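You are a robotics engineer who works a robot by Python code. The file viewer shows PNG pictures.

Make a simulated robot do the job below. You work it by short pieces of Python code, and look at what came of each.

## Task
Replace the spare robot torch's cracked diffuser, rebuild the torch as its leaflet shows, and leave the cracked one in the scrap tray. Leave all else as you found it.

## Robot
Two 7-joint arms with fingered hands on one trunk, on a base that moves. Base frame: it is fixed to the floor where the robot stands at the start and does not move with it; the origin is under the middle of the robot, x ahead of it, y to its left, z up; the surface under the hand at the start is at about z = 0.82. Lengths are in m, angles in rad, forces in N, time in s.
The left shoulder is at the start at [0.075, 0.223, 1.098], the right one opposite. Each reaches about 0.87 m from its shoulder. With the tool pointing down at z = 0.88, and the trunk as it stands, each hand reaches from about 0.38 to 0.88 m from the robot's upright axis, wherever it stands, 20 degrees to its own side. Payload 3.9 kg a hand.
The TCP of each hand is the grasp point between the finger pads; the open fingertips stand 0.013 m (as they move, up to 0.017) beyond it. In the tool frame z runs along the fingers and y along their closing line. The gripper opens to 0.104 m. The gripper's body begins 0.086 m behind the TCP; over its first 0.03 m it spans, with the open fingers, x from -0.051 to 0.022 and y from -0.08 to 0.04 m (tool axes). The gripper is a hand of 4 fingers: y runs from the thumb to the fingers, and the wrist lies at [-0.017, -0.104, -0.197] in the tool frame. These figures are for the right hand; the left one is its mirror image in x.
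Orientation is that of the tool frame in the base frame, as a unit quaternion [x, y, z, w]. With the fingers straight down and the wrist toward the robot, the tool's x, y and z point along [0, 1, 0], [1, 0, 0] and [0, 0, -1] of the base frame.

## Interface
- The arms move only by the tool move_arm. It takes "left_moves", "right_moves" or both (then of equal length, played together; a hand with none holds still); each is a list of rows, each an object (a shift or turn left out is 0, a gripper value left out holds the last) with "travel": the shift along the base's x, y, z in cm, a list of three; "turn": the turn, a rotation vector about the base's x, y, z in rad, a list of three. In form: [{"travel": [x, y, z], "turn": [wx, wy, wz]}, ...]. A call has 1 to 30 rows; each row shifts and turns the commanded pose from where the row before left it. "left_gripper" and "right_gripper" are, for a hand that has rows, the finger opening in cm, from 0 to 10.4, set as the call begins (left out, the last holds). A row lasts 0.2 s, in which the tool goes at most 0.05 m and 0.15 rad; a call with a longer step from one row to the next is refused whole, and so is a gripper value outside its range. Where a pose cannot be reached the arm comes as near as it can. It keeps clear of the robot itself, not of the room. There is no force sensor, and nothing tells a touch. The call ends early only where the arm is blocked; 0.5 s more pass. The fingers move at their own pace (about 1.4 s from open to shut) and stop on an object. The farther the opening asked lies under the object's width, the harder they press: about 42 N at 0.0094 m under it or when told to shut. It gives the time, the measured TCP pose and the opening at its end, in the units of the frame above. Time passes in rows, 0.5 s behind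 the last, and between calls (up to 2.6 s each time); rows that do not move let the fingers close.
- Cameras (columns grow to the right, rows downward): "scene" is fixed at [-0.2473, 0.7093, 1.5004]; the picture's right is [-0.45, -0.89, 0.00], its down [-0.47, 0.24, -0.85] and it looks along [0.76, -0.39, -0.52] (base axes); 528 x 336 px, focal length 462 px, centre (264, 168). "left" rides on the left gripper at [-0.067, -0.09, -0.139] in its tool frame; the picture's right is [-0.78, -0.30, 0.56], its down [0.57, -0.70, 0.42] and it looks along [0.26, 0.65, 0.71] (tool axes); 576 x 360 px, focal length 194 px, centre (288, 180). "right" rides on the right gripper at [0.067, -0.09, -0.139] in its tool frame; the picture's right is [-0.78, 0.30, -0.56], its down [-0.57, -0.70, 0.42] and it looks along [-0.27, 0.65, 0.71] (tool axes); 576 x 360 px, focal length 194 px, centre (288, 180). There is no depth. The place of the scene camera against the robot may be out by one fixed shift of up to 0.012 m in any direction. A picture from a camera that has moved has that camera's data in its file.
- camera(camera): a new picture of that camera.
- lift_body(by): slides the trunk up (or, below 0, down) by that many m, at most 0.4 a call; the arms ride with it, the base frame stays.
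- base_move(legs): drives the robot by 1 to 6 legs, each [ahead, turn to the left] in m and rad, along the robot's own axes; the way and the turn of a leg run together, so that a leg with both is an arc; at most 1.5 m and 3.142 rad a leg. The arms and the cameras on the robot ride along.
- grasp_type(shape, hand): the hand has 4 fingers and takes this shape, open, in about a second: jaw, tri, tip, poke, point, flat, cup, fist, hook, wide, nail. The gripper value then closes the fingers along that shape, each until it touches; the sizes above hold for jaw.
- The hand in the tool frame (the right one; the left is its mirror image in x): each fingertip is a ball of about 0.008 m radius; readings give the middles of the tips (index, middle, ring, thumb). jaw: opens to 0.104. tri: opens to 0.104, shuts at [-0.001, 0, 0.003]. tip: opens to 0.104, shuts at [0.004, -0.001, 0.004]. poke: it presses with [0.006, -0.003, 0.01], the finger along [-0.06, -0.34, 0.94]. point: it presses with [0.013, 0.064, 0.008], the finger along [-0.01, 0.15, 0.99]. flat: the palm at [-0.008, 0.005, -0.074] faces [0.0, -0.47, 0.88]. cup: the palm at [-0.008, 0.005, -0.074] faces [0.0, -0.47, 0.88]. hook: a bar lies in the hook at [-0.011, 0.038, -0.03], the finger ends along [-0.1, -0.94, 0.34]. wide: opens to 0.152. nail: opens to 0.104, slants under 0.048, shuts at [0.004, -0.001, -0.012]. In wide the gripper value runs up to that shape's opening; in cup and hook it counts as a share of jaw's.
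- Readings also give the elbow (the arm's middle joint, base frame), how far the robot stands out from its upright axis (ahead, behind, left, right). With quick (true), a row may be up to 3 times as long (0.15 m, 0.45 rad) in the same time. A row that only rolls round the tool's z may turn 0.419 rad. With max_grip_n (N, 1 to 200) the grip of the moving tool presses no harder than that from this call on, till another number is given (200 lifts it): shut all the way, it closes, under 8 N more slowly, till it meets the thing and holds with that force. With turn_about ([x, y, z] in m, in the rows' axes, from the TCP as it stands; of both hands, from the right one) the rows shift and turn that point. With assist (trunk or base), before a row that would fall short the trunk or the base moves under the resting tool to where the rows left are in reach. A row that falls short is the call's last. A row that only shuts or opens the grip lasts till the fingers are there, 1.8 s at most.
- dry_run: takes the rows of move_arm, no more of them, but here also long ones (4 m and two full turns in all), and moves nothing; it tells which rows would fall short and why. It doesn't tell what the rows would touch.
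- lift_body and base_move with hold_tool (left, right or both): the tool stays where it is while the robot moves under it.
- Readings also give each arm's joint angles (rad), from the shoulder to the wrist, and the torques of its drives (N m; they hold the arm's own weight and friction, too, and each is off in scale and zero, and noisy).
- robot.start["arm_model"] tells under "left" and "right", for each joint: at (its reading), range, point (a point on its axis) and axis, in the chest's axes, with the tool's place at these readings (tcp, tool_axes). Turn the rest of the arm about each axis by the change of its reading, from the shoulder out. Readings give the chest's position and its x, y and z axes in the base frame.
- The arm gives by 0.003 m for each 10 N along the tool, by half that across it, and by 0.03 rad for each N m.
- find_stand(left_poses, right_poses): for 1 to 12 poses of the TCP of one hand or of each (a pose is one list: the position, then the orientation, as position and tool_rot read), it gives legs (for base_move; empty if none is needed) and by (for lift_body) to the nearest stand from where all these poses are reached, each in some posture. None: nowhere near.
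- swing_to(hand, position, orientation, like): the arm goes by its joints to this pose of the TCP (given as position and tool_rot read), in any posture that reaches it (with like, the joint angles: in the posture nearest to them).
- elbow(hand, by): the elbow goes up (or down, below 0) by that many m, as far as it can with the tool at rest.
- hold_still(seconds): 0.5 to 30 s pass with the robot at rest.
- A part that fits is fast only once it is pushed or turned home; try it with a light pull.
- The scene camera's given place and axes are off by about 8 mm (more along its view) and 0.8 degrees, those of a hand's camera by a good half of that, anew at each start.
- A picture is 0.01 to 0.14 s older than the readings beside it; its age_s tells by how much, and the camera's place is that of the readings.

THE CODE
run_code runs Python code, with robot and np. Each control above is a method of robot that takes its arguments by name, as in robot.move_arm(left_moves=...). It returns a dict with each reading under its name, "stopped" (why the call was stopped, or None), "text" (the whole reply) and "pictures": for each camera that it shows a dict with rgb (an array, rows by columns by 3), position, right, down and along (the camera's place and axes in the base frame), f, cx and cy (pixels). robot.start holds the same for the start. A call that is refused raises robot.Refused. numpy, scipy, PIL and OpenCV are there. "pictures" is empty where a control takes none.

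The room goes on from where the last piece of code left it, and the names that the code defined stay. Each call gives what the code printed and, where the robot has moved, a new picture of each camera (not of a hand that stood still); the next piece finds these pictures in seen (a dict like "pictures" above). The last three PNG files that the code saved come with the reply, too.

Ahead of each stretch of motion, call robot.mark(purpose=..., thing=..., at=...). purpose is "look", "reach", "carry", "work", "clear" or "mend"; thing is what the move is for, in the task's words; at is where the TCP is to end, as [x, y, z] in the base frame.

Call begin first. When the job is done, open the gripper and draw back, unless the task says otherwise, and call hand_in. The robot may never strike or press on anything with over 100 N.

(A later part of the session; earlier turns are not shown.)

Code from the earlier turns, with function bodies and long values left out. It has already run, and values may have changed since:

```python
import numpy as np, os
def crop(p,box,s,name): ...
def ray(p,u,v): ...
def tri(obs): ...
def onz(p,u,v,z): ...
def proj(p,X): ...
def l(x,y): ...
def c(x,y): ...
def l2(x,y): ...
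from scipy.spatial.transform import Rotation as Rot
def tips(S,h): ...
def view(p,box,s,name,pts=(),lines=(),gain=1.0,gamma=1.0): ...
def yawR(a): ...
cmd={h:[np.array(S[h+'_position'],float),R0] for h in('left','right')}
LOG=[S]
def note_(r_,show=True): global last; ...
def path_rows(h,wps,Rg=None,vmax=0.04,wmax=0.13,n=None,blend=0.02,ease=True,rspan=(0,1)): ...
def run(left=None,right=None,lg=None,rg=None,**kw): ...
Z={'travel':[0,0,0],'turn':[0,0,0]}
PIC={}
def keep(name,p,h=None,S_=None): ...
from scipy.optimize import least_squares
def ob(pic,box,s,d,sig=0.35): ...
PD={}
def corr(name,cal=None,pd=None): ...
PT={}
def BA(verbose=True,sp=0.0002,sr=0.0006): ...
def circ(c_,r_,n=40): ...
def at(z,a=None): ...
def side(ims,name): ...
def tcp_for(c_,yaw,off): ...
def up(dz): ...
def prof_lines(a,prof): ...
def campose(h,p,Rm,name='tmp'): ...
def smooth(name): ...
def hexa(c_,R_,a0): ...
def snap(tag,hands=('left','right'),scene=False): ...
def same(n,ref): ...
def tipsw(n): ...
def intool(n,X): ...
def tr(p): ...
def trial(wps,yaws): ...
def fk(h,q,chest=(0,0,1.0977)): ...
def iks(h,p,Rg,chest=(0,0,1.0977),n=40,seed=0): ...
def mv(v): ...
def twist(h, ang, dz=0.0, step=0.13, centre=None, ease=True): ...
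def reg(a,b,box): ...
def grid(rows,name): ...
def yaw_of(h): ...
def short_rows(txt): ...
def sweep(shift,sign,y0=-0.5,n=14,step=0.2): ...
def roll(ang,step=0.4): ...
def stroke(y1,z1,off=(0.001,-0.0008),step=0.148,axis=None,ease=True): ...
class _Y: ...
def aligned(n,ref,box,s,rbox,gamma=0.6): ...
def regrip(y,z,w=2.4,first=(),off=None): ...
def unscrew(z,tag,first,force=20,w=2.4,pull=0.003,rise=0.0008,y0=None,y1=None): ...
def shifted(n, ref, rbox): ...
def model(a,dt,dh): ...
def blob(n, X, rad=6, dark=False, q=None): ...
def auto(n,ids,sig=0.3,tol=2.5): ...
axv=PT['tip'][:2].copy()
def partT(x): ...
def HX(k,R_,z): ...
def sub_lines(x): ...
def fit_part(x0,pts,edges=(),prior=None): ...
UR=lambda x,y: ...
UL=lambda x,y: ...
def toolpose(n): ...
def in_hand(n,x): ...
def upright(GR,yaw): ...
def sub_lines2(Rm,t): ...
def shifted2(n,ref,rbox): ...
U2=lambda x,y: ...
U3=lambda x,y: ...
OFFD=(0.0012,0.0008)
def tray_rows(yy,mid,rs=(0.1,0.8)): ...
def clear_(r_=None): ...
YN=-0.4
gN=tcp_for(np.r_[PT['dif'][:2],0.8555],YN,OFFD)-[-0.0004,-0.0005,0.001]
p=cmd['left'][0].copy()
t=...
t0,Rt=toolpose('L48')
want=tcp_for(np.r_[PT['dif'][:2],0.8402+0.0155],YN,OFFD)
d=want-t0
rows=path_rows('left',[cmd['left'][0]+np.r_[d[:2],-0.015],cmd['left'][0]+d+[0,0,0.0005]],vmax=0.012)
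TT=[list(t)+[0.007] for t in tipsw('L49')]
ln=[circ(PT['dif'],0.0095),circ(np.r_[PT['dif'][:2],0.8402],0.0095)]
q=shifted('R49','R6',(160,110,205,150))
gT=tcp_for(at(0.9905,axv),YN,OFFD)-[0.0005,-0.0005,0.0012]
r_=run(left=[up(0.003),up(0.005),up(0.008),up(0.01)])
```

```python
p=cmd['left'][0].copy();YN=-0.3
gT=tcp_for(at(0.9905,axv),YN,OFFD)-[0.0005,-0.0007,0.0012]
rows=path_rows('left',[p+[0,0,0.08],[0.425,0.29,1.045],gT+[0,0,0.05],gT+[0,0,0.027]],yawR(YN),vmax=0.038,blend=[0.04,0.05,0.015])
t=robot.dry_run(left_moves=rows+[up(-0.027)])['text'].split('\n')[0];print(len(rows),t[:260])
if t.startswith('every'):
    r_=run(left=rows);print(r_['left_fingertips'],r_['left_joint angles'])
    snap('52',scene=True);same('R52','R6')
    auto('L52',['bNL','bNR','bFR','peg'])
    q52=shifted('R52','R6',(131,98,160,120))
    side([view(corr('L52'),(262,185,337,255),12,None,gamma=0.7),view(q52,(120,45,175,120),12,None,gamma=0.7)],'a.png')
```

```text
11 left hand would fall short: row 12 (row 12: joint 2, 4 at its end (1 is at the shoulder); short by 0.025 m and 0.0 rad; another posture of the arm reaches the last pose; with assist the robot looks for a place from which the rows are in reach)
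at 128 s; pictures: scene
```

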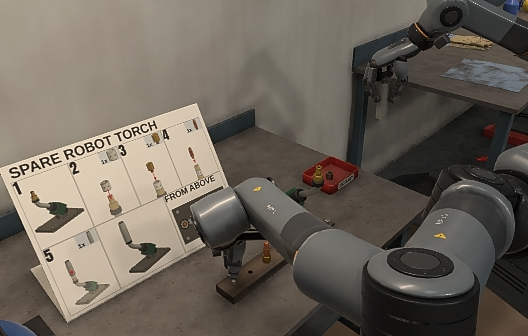

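```python
def dif_rows(y):
    gT=tcp_for(at(0.9905,axv),y,OFFD)-[0.0005,-0.0007,0.0012]
    return path_rows('left',[p+[0,0,0.08],[0.425,0.29,1.045],gT+[0,0,0.05],gT+[0,0,0.027]],yawR(y),vmax=0.038,blend=[0.04,0.05,0.015]),gT
for y in(-0.35,-0.45,-0.6,-0.8):
    rows,gT=dif_rows(y)
    print(y,robot.dry_run(left_moves=rows+[up(-0.009)]*3+[up(-0.004)])['text'].split('\n')[0][:150])
    print('   neg',robot.dry_run(left_moves=rows+[up(-0.008)]+[{'turn':[0,0,-0.2]}]*11)['text'].split('\n')[0][:120])
    print('   pos',robot.dry_run(left_moves=rows+[up(-0.008)]+[{'turn':[0,0,0.2]}]*11)['text'].split('\n')[0][:120])
```

```text
-0.35 left hand would fall short: row 14 (row 14: joint 2, 4 at its end (1 is at the shoulder); short by 0.01 m and 0.0 rad; another posture of the arm reac
   neg every row is in reach
   pos left hand would fall short: row 13, 14, 15, 16, 17, 18, 23 (row 13: joint 2, 4 at its end (1 is at the shoulder); short 
-0.45 every row is in reach
   neg every row is in reach
   pos left hand would fall short: row 13, 14, 15, 16, 17, 18 (row 13: joint 2, 4 at its end (1 is at the shoulder); short by 0
-0.6 every row is in reach
   neg every row is in reach
   pos left hand would fall short: row 14, 15, 16, 17, 18, 19 (row 14: joint 2, 4 at its end (1 is at the shoulder); short by 0
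-0.8 every row is in reach
   neg every row is in reach
   pos left hand would fall short: row 15, 16, 17, 18, 19, 20 (row 15: joint 2, 4 at its end (1 is at the shoulder); short by 0
at 128 s; pictures: scene
```

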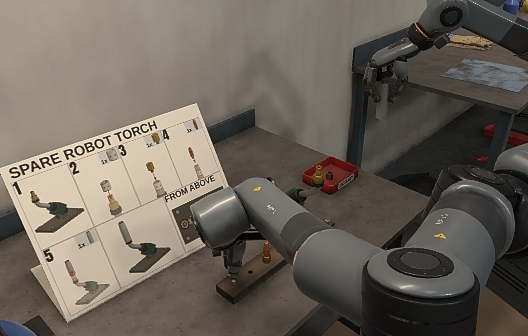

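```python
YN=-0.52
rows,gT=dif_rows(YN)
r_=run(left=rows);print(r_['left_fingertips'],r_['left_joint angles'])
snap('52',scene=True);same('R52','R6')
auto('L52',['bNL','bNR','bFR','peg'])
q52=shifted('R52','R6',(131,98,160,120))
side([view(corr('L52'),(262,185,337,255),12,None,gamma=0.7),view(q52,(120,45,175,120),12,None,gamma=0.7)],'a.png')
```

```text
# 67 t 130.8 stopped None pics []
  left [0.447, 0.2149, 1.0148] err mm [-2.8 -1.1 -1.5] rot [ 0.003 -0.001 -0.008] w 0.0125 elbow [0.0742, 0.4763, 1.2418]
  right [0.5194, -0.0007, 1.0839] err mm [-0.6 -0.7 -1.1] rot [-0.001 -0.002  0.   ] w 0.013 elbow [0.33, -0.3729, 1.1512]
[[-0.0076, 0.0143, 0.0046], [0.0112, 0.0139, 0.0038], [0.0294, -0.005, -0.0642], [-0.0002, -0.0145, 0.0034]] [0.67, 2.086, -0.361, 2.512, 1.873, -0.789, 0.426]
L52 tcp_s [0.4471 0.2155 1.0155] -cmd [-2.7 -0.4 -0.8] [ 0.0032 -0.0013 -0.0081]
R52 tcp_s [ 0.5191 -0.0001  1.0843] -cmd [-0.9 -0.1 -0.7] [-0.0002 -0.0019 -0.0001]
L52 bNL [ 0.08 -0.22]; L52 bNR [ 0.1  -0.31]; L52 peg [ 0.01 -0.09];
at 131 s; pictures: scene, left, a.png
```

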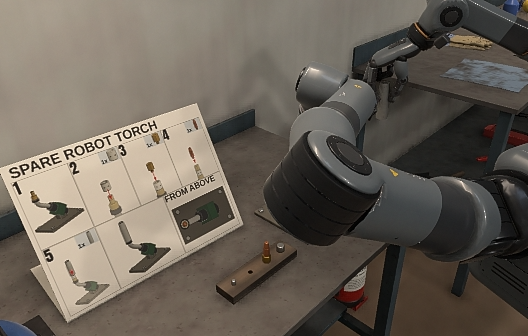

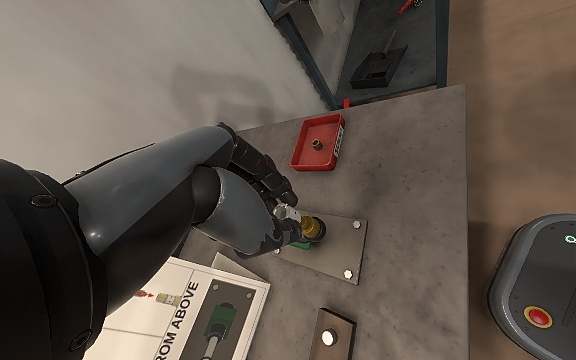

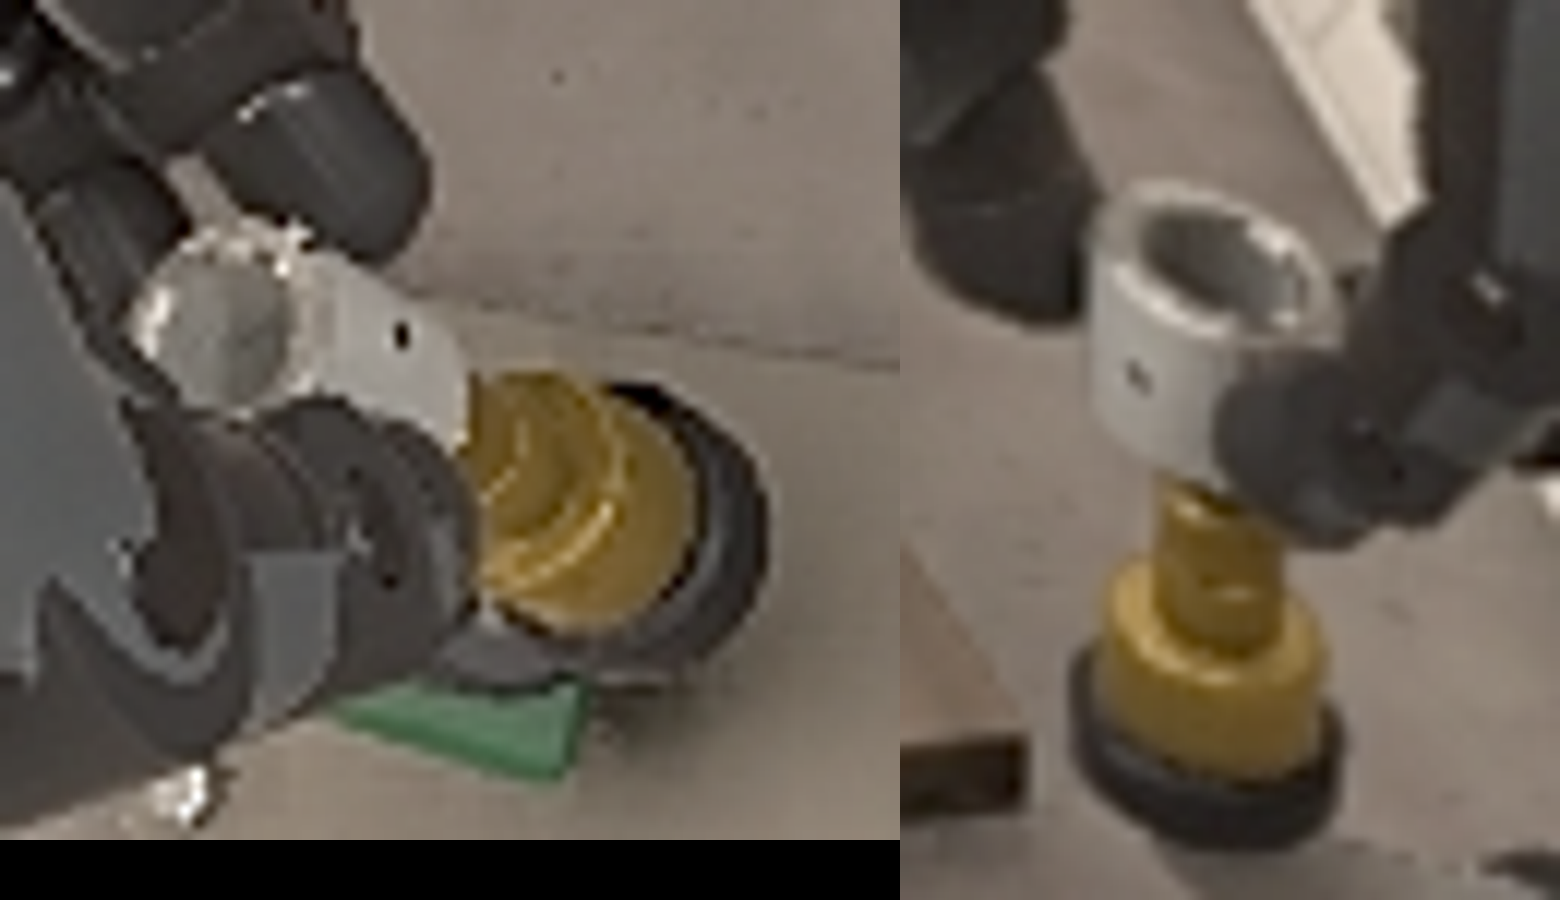

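```python
def fit_round(x0,obs,prior,cent=()):
    # obs: (camera, uv, z, r) edge points on circles of the part; x = bottom centre xyz, tilt x, tilt y
    A=np.linspace(0,2*np.pi,361)
    def res(x):
        Rm=Rot.from_rotvec([x[3],x[4],0]);r_=[]
        for q,uv,z,rr in obs:
            Pw=Rm.apply(np.c_[rr*np.cos(A),rr*np.sin(A),np.full_like(A,z)])+x[:3]
            D=Pw-q['position'];U_=np.c_[q['cx']+q['f']*(D@q['right'])/(D@q['along']),q['cy']+q['f']*(D@q['down'])/(D@q['along'])]
            i=np.argmin(np.linalg.norm(U_[:-1]-uv,axis=1));t_=U_[i+1]-U_[i-1 if i else -2];n_=np.array([-t_[1],t_[0]])/np.linalg.norm(t_)
            if n_@(U_[i]-U_.mean(0))<0:n_=-n_
            r_.append(n_@(uv-U_[i])/0.35)
        for q,uv,z in cent: r_+=list((proj(q,Rm.apply([0,0,z])+x[:3])-uv)/0.3)
        return np.r_[r_,(x-x0)/np.array(prior)]
    s_=least_squares(res,x0,x_scale=[1e-3]*3+[0.02]*2,diff_step=None);print(np.round(res(s_.x),1),'sd',np.sqrt(np.diag(np.linalg.inv(s_.jac.T@s_.jac))));return s_.x
def round_lines(x,prof):
    Rm=Rot.from_rotvec([x[3],x[4],0]);return [list(Rm.apply(np.array(circ([0,0,z],r)))+x[:3]) for z,r in prof]
BA(verbose=False,sp=0.0006,sr=0.0012);axv=PT['spig'][:2].copy()
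qL=corr('L52');q52=shifted('R52','R6',(131,98,160,120))
UL=lambda x,y:np.array([262+x/12,185+y/12]);UR=lambda x,y:np.array([120+x/12,45+y/12])
HD,RO,RI=0.019,0.0094,0.0064
t0,Rt=toolpose('L52');x0=np.r_[t0+Rt.apply([0.001,0.001,0.0155]),0,0]
o=[(q52,UR(*u),HD,RO) for u in[(190,235),(275,180),(440,300),(345,342)]]+[(q52,UR(*u),HD,RI) for u in[(238,235),(280,205),(408,300),(365,325)]]+[(q52,UR(*u),0,RO) for u in[(197,420),(250,472),(310,490)]]
o+=[(qL,UL(*u),HD,RI) for u in[(168,340),(240,255),(288,310),(215,400)]]+[(qL,UL(*u),HD,RO) for u in[(130,335),(245,215)]]+[(qL,UL(*u),0,RO) for u in[(470,400),(440,315),(465,445)]]
xd=fit_round(x0,o,[.005]*3+[.06]*2);print(xd,'offset',xd[:3]-PT['spig'],'in tool',intool('L52',xd[:3]))
NECK=[(0.9936,0.0057),(0.975,0.0057),(0.975,0.0102),(0.9605,0.0102),(0.9605,0.013)]
ln=round_lines(xd,[(HD,RO),(HD,RI),(0,RO)])+prof_lines(axv,NECK)
side([view(qL,(262,185,337,255),12,None,lines=ln,gamma=0.7),view(q52,(120,45,175,120),12,None,lines=ln,gamma=0.7)],'a.png')
```

```text
[ 2.2  1.4  1.5 -0.8 -0.1  1.4  2.2  0.3 -1.3  1.2  0.6 -2.5 -1.6 -0.3
 -2.2  0.  -0.7 -0.5  0.5  0.8 -0.   0.1  0.3  0.4  1.9] sd [0.0004 0.0003 0.0002 0.0161 0.0213]
[0.4483 0.2164 1.0017 0.0262 0.1112] offset [-0.0032  0.0005  0.008 ] in tool [0.0011 0.0006 0.0138]
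at 131 s; pictures: a.png
```

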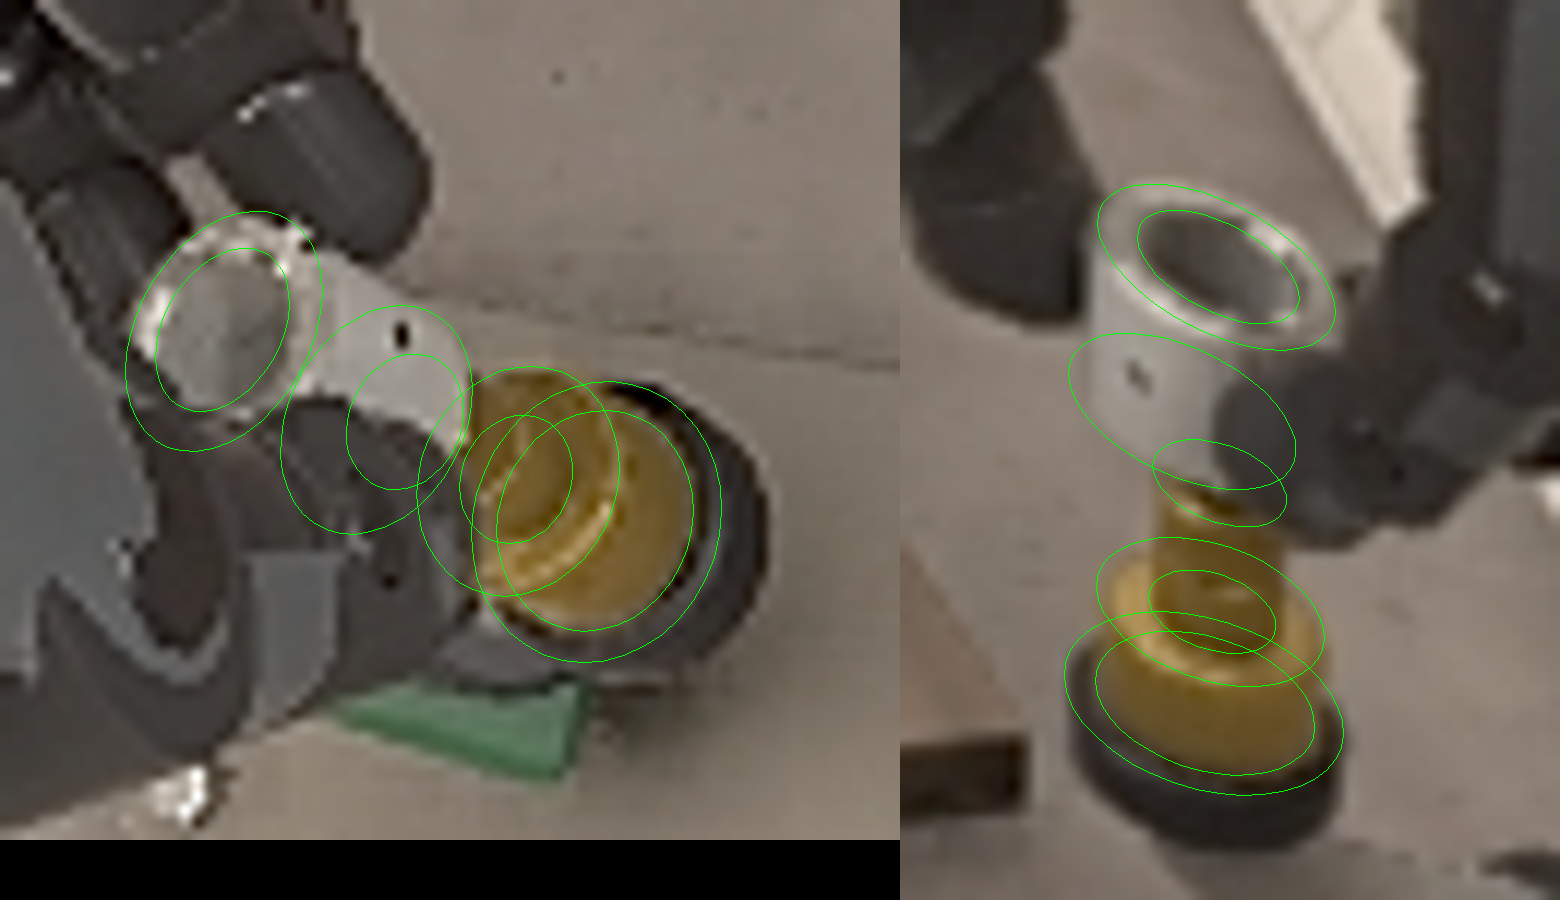

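```python
import inspect
qR=shifted('R52','R6',(131,98,160,120))
print(proj(qR,np.r_[axv,0.9936]),proj(qR,np.r_[axv,0.975]))
qL=PIC['L52'];print(proj(qL,np.r_[axv,0.9936]))
u=proj(qR,np.r_[axv,0.9936])
i1=view(qR,(u[0]-30,u[1]-35,u[0]+30,u[1]+25),12,None,gamma=0.7)
u2=proj(qL,np.r_[axv,0.9936])
i2=view(qL,(u2[0]-30,u2[1]-35,u2[0]+30,u2[1]+25),12,None,gamma=0.7)
side([i1,i2],'a.png')
side([view(qR,(0,0,576,360),1.4,None),view(qL,(0,0,576,360),1.4,None)],'b.png')
view(PIC['C52'],(0,0,528,336),2.5,'c.png')
```

```text
[146.7231  85.2596] [146.0991  95.9611]
[296.0212 223.2013]
at 131 s; pictures: a.png, b.png, c.png
```

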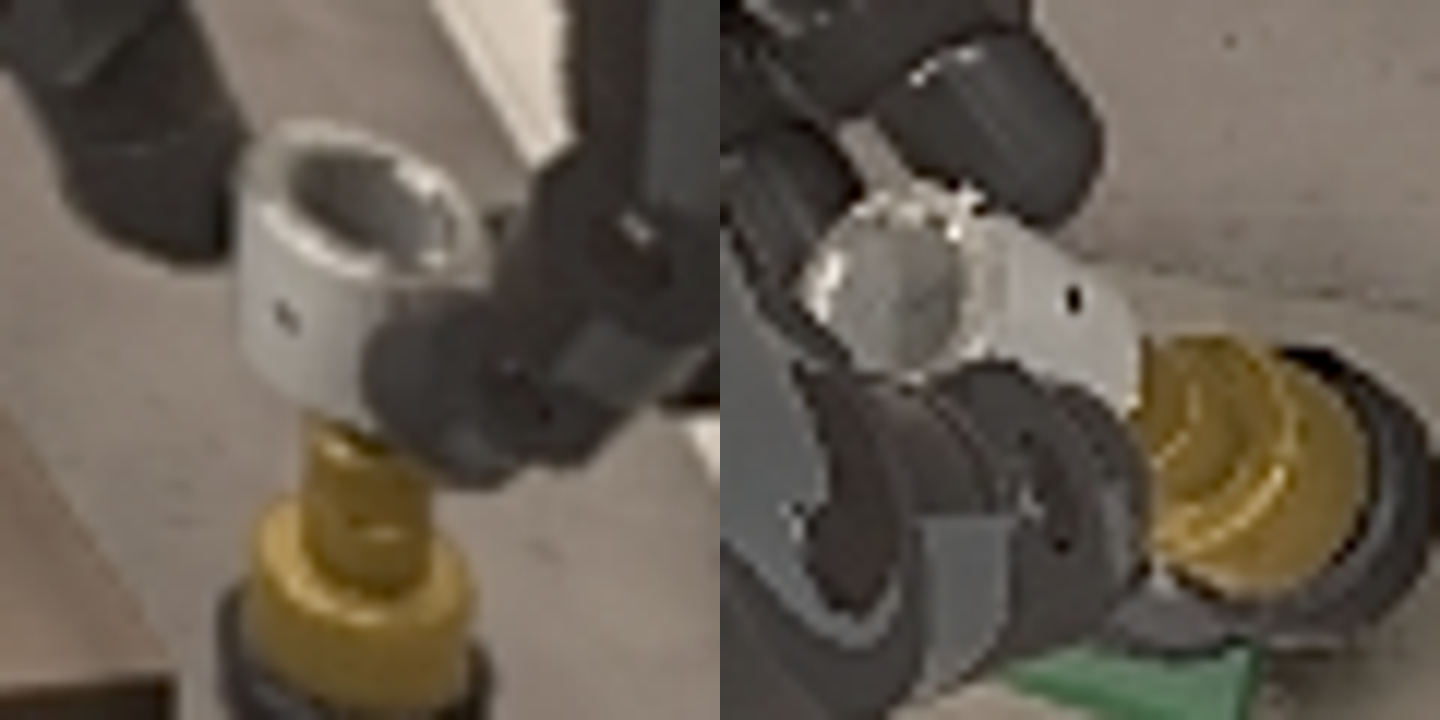

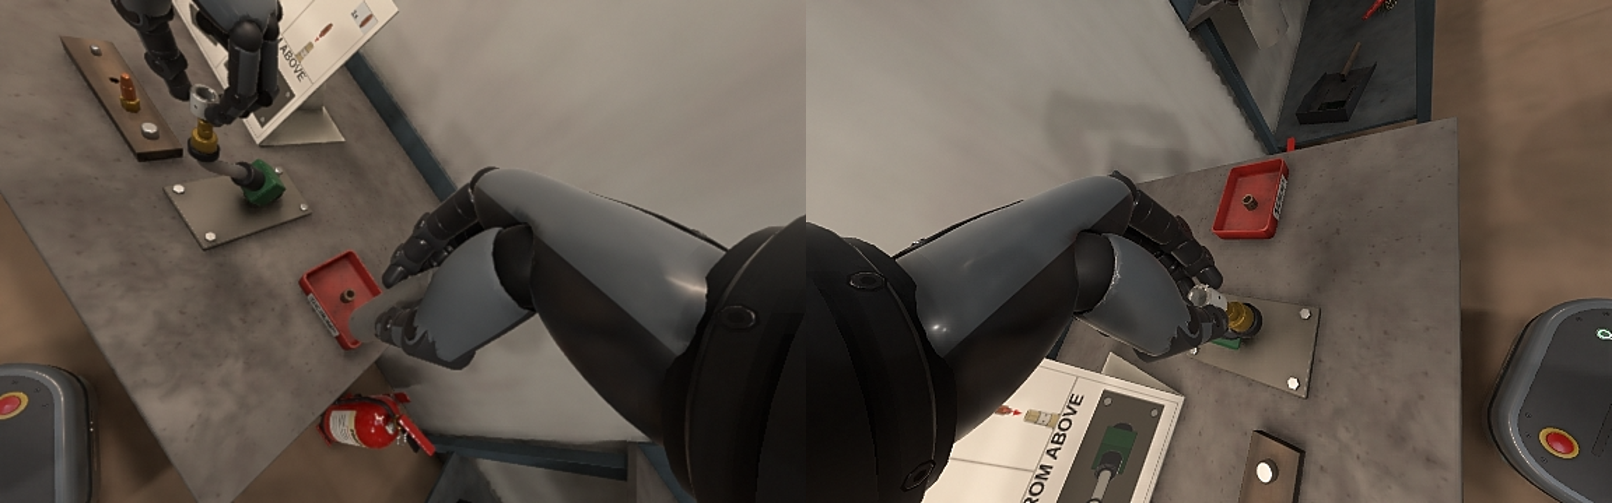

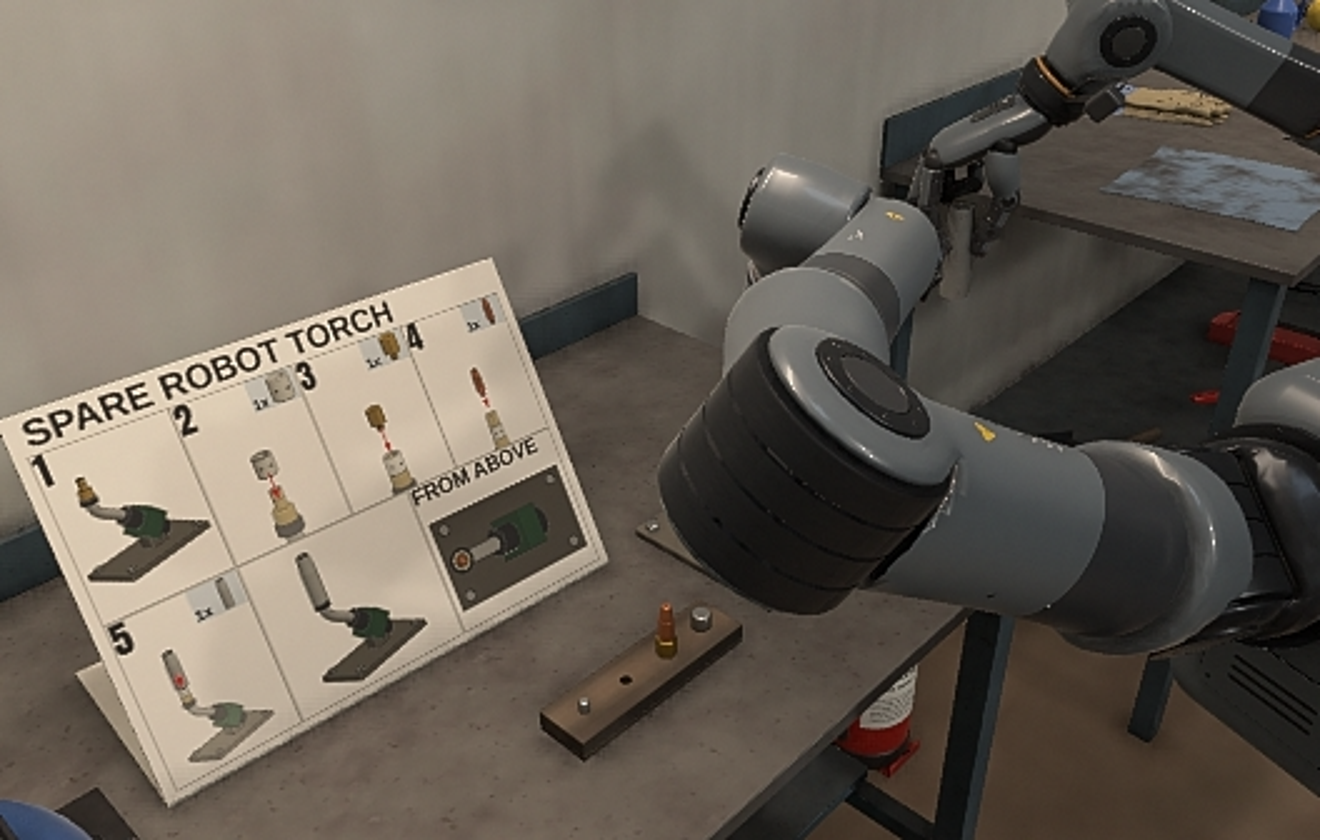

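```python
YN2=-0.72
g=tcp_for(np.r_[axv-np.array([0.0005,-0.0005]),1.0115],YN2,(0.001,0.0006))
print(g)
rows=path_rows('left',[g],yawR(YN2),n=3)
print(robot.dry_run(left_moves=rows)['text'].split('\n')[0])
robot.mark(purpose='carry',thing='new diffuser',at=[float(axv[0]),float(axv[1]),0.989])
r=run(left=rows)
print(r['left_joints'] if 'left_joints' in r else [k for k in r])
snap('53')
qR=shifted('R53','R6',(131,98,160,120));qL=PIC['L53']
Tp,Tr=toolpose('L53')
b=Tp+Tr.apply([0.001,0.0006,0.014]);print(b-np.r_[axv,0.9936])
L=round_lines(np.r_[axv,b[2],0,0],[(0,0.0095),(0.019,0.0095),(0.019,0.0064)])+[circ(np.r_[axv,0.9936],0.0057),circ(np.r_[axv,0.975],0.0102)]
u=proj(qR,np.r_[axv,0.9936]);u2=proj(qL,np.r_[axv,0.9936])
bR=(u[0]-30,u[1]-35,u[0]+30,u[1]+25);bL=(u2[0]-35,u2[1]-35,u2[0]+25,u2[1]+25)
grid([[view(qR,bR,11,None,gamma=0.7),view(qL,bL,11,None,gamma=0.7)],[view(qR,bR,11,None,lines=L,gamma=0.7),view(qL,bL,11,None,lines=L,gamma=0.7)]],'a.png')
```

```text
[0.4498 0.2161 1.0115]
every row is in reach
# 68 t 131.8 stopped None pics []
  left [0.449, 0.217, 1.0117] err mm [-0.8  0.9  0.2] rot [ 0.002 -0.004 -0.008] w 0.0125 elbow [0.0834, 0.4828, 1.2252]
  right [0.5197, -0.0004, 1.0836] err mm [-0.3 -0.4 -1.4] rot [-0.001 -0.002  0.   ] w 0.0129 elbow [0.33, -0.3729, 1.1512]
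['stopped', 'text', 't', 'left_position', 'left_tool_rot', 'left_grip_width', 'left_shape', 'left_fingertips', 'left_joint angles', 'left_joint torques', 'left_elbow', 'right_position', 'right_tool_rot', 'right_grip_width', 'right_shape', 'right_fingertips', 'right_joint angles', 'right_joint torques', 'right_elbow', "left joints allow a turn about the tool's z of", 'trunk travel left (down, up)', 'robot x, y, heading', 'stands out', 'chest position', 'chest axes', 'pictures']
L53 tcp_s [0.449  0.2173 1.0117] -cmd [-0.9  1.2  0.2] [ 0.0012 -0.0036 -0.008 ]
R53 tcp_s [0.5193 0.0002 1.0839] -cmd [-0.7  0.2 -1.1] [-0.0002 -0.0018 -0.0001]
[-0.0013  0.0017  0.0041]
at 132 s; pictures: scene, left, a.png
```

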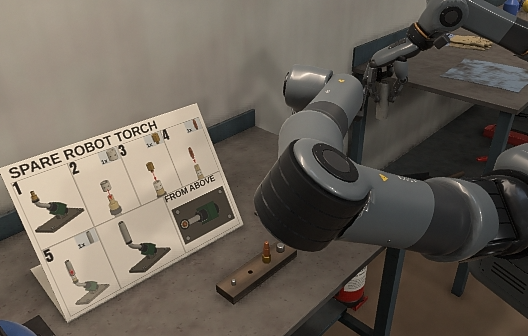

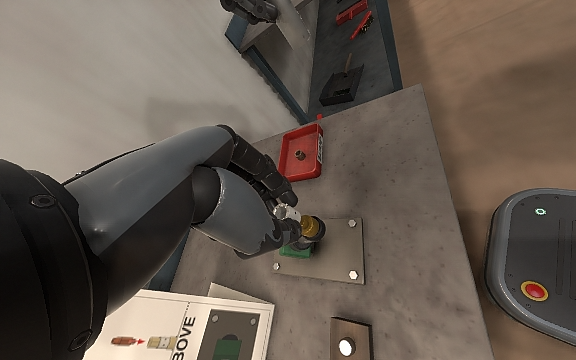

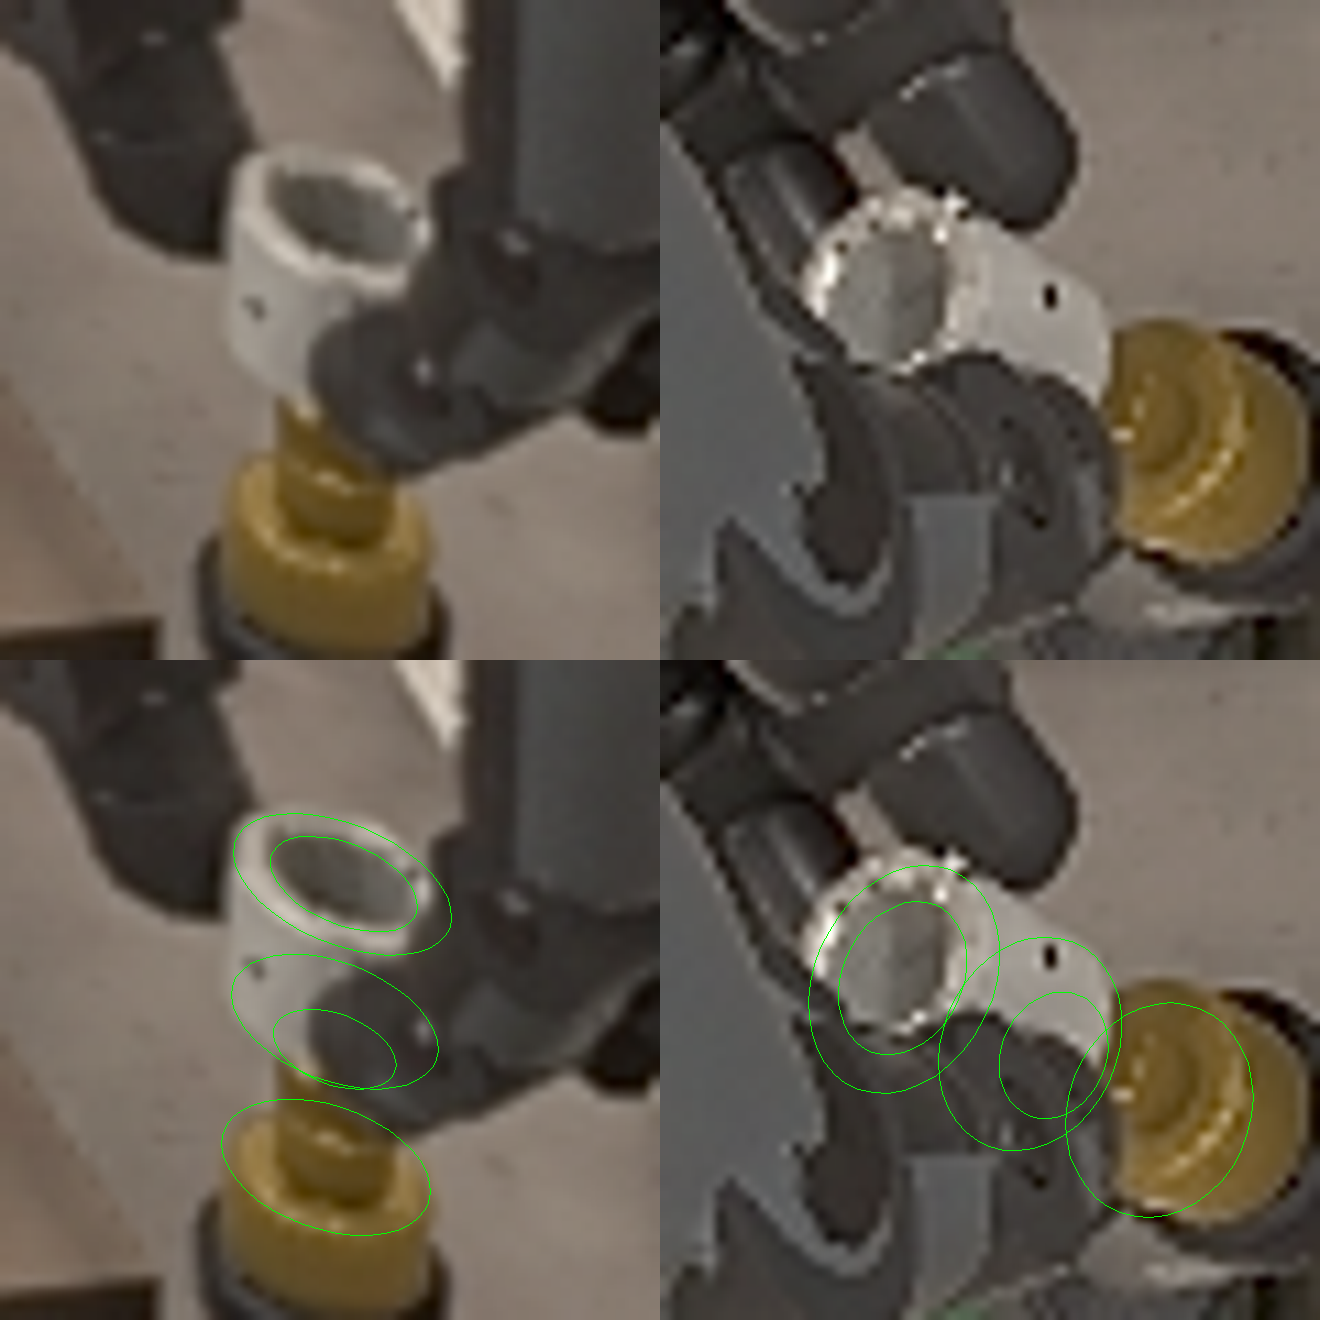

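```python
auto('L53',['bNL','bNR','peg'],tol=4)
BA(verbose=False,sp=0.0006,sr=0.0012)
qL=corr('L53');qR=shifted('R53','R6',(131,98,160,120))
Tp,Tr=toolpose('L53');print(Tp,Tp-cmd['left'][0])
b=Tp+Tr.apply([0.001,0.0006,0.014]);print(b-np.r_[axv,0.9936])
L=round_lines(np.r_[axv,b[2],0,0],[(0,0.0095),(0.019,0.0095),(0.019,0.0064)])+[circ(np.r_[axv,0.9936],0.0057),circ(np.r_[axv,0.975],0.0102),circ(np.r_[axv,0.975],0.0057),circ(np.r_[axv,0.9605],0.0102),circ(np.r_[axv,0.9605],0.0128)]
u=proj(qR,np.r_[axv,0.9936]);u2=proj(qL,np.r_[axv,0.9936])
bR=(int(u[0])-25,int(u[1])-25,int(u[0])+25,int(u[1])+35);bL=(int(u2[0])-30,int(u2[1])-30,int(u2[0])+35,int(u2[1])+30)
print(bR,bL)
grid([[view(qR,bR,12,None,gamma=0.7),view(qL,bL,12,None,gamma=0.7)],[view(qR,bR,12,None,lines=L,gamma=0.7),view(qL,bL,12,None,lines=L,gamma=0.7)]],'a.png')
```

```text
L53 bNL [-0.59  0.19]; L53 bNR [-0.42  0.16]; 
[0.4486 0.2169 1.0116] [-0.0012  0.0009  0.0001]
[-0.0017  0.0014  0.004 ]
(121, 60, 171, 120) (264, 189, 329, 249)
at 132 s; pictures: a.png
```

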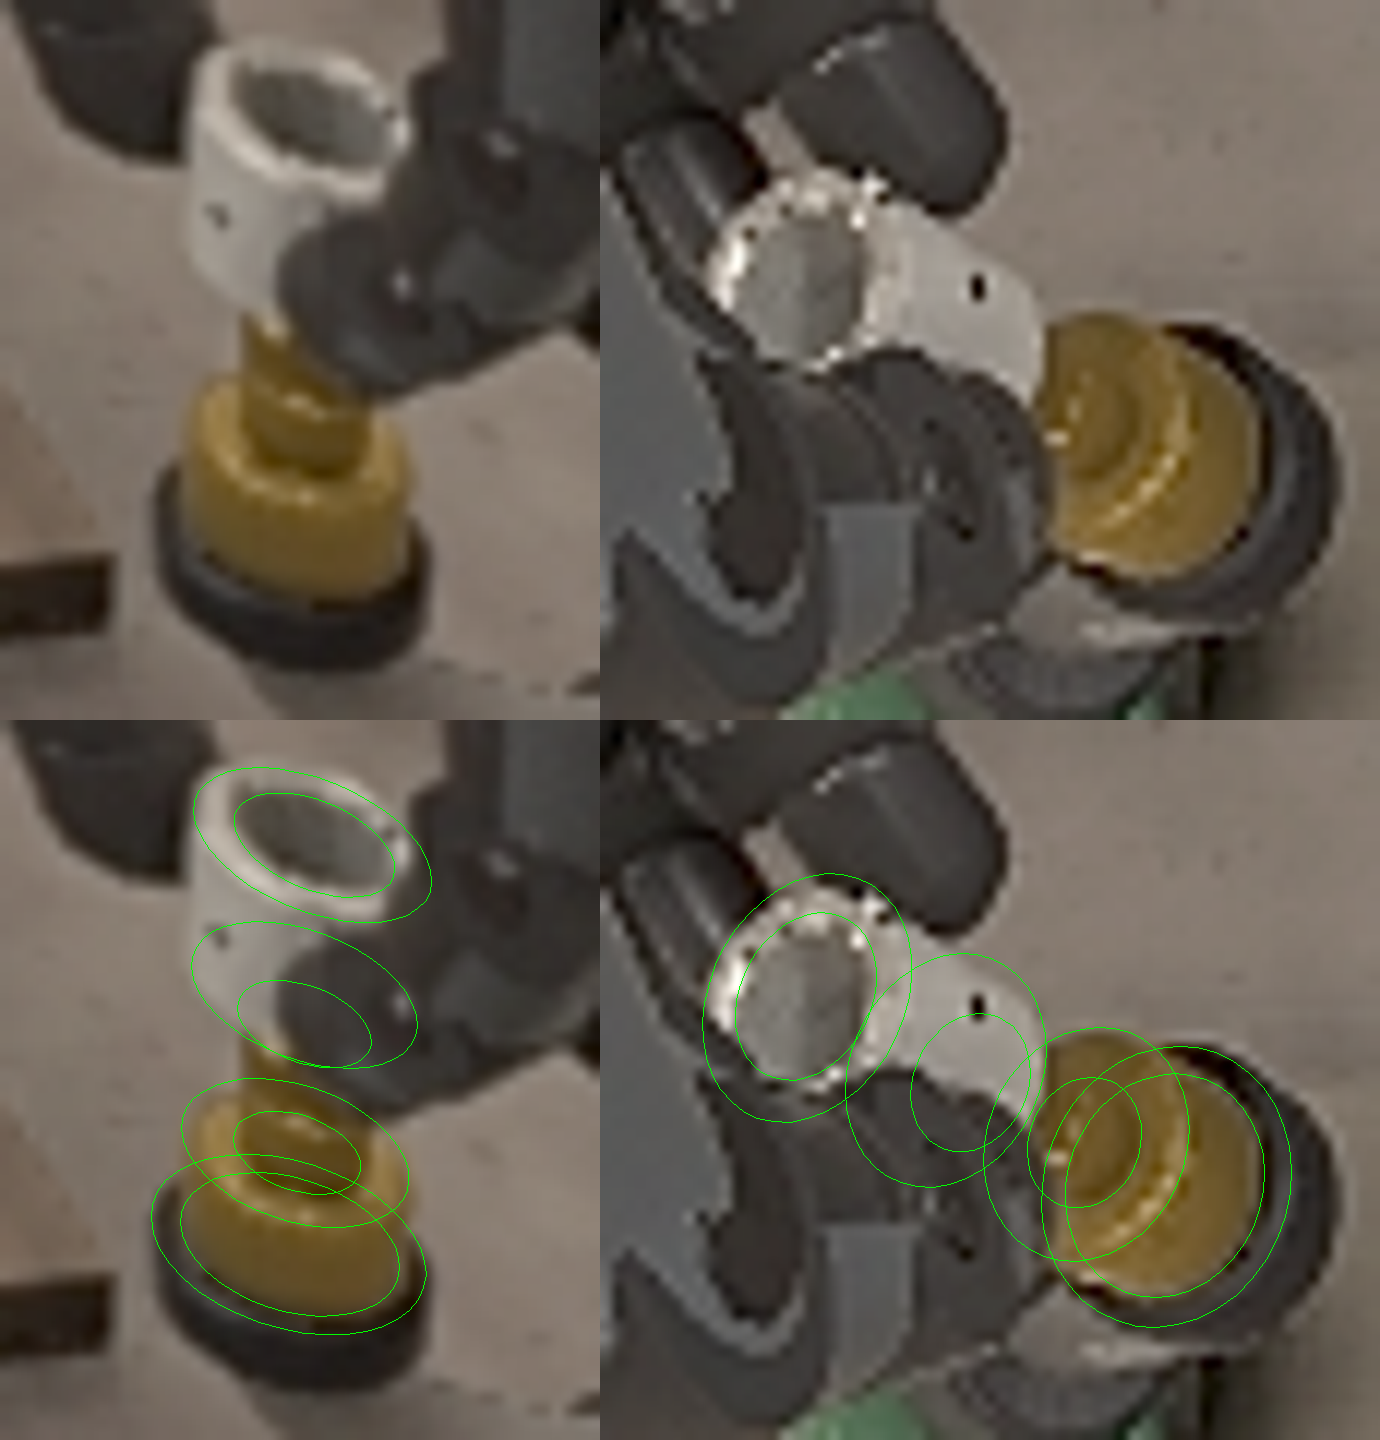

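```python
def eo(q,box,s,pts,z,r,x0=0): return [(q,np.array([box[0]+(x-x0)/s,box[1]+y/s]),z,r) for x,y in pts]
for RO,RI in[(0.0095,0.0064),(0.009,0.0062)]:
    obs=eo(qR,bR,12,[(232,85),(262,68),(310,75),(360,100),(395,140),(355,168),(300,160),(255,130)],0.019,RI)+eo(qR,bR,12,[(190,85),(240,42),(300,43),(410,125)],0.019,RO)+eo(qR,bR,12,[(190,240),(210,280),(245,310)],0,RO)
    obs+=eo(qL,bL,12,[(742,290),(765,235),(815,210),(862,250),(860,300),(820,348),(775,345)],0.019,RI,600)+eo(qL,bL,12,[(707,275),(760,195),(820,168)],0.019,RO,600)+eo(qL,bL,12,[(1015,255),(1045,320),(1040,390)],0,RO,600)
    x=fit_round(np.r_[axv,0.9976,0,0],obs,[0.003,0.003,0.002,0.04,0.04])
    print(x[:3]-np.r_[axv,0.9936],x[3:])
L=round_lines(x,[(0,RO),(0.019,RO),(0.019,RI)])
grid([[view(qR,bR,12,None,lines=L,gamma=0.7),view(qL,bL,12,None,lines=L,gamma=0.7)]],'a.png')
```

```text
[ 0.5 -0.1 -0.7 -0.6  0.6 -1.2 -0.4 -0.6  0.5 -0.1  0.9 -1.8 -1.9 -1.3
 -0.8 -1.8 -1.3 -2.5 -2.2 -0.9 -1.4 -4.6  0.  -0.9 -1.7  1.  -0.3  0.6
 -0.2  0.2  0.1  0.2  0.9] sd [0.0002 0.0003 0.0002 0.0153 0.0138]
[-0.0007  0.0007  0.0041] [0.0099 0.0357]
[ 0.3 -0.3 -0.5 -0.1  1.7 -0.1  0.3 -0.3  1.3  0.4  1.6 -0.4 -1.4 -0.8
 -0.1 -1.1 -1.1 -2.6 -1.9 -0.4 -0.6 -3.4  1.3 -0.1 -0.9  1.2  0.2  1.6
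 -0.4  0.1  0.2 -0.   1. ] sd [0.0002 0.0003 0.0002 0.0155 0.0137]
[-0.0011  0.0003  0.0045] [-0.0005  0.04  ]
at 132 s; pictures: a.png
```

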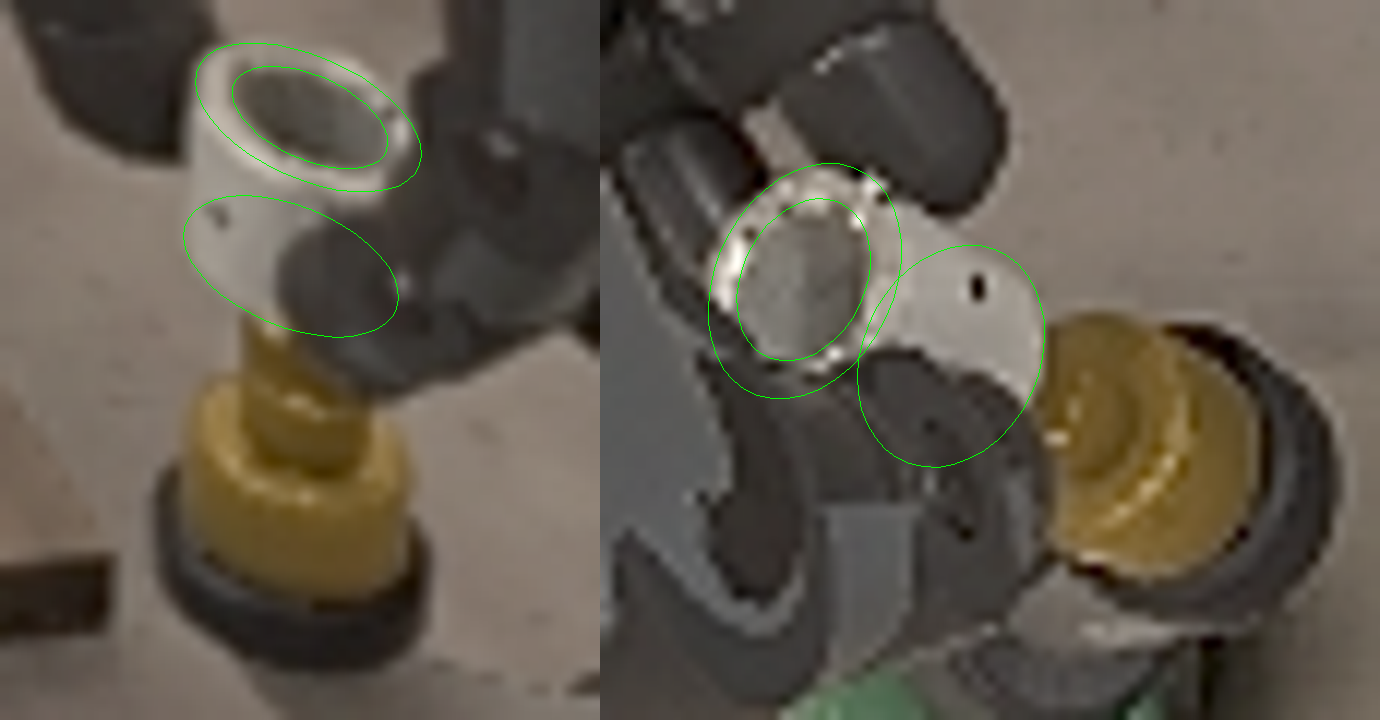

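```python
r=run(left=[mv([0.0009,-0.0006,-0.001]),up(-0.002),up(-0.002),up(-0.003),up(-0.003)])
print(r['left_joint angles'],r['left_joint torques'],LOG[-2]['left_joint torques'])
snap('54');auto('L54',['bNL','bNR','peg'],tol=4);BA(verbose=False,sp=0.0006,sr=0.0012)
qL=corr('L54');qR=shifted('R54','R6',(131,105,160,120))
Tp,Tr=toolpose('L54');print(Tp,Tp-cmd['left'][0])
L=round_lines(np.r_[axv,Tp[2]-0.0138,0,0],[(0,0.0092),(0.019,0.0092),(0.019,0.0063)])
u2=proj(qL,np.r_[axv,0.9936]);bL=(int(u2[0])-30,int(u2[1])-30,int(u2[0])+35,int(u2[1])+30)
grid([[view(qR,bR,12,None,gamma=0.7),view(qL,bL,12,None,gamma=0.7)],[view(qR,bR,12,None,lines=L,gamma=0.7),view(qL,bL,12,None,lines=L,gamma=0.7)]],'a.png')
```

```text
# 69 t 133.0 stopped None pics []
  left [0.4506, 0.215, 1.0014] err mm [-0.1 -0.5  0.9] rot [ 0.002 -0.004 -0.006] w 0.0125 elbow [0.0875, 0.4837, 1.2239]
  right [0.5196, -0.0005, 1.0837] err mm [-0.4 -0.5 -1.3] rot [-0.001 -0.002  0.   ] w 0.0144 elbow [0.33, -0.3729, 1.1512]
[0.681, 2.014, -0.408, 2.456, 1.981, -0.794, 0.126] [6.72, 6.95, 7.88, -5.07, -0.89, 0.71, 0.03] [6.63, 6.48, 7.75, -5.3, -0.75, 0.67, 0.06]
L54 tcp_s [0.45   0.2151 1.0015] -cmd [-0.7 -0.4  1. ] [ 0.0021 -0.0038 -0.0059]
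R54 tcp_s [0.5193 0.0001 1.084 ] -cmd [-0.7  0.1 -1. ] [-0.0002 -0.0018 -0.0001]
L54 bNL [-0.11 -0.3 ]; L54 bNR [-0.26 -0.33]; 
[0.4498 0.2153 1.0014] [-0.0009 -0.0002  0.0009]
at 133 s; pictures: scene, left, a.png
```

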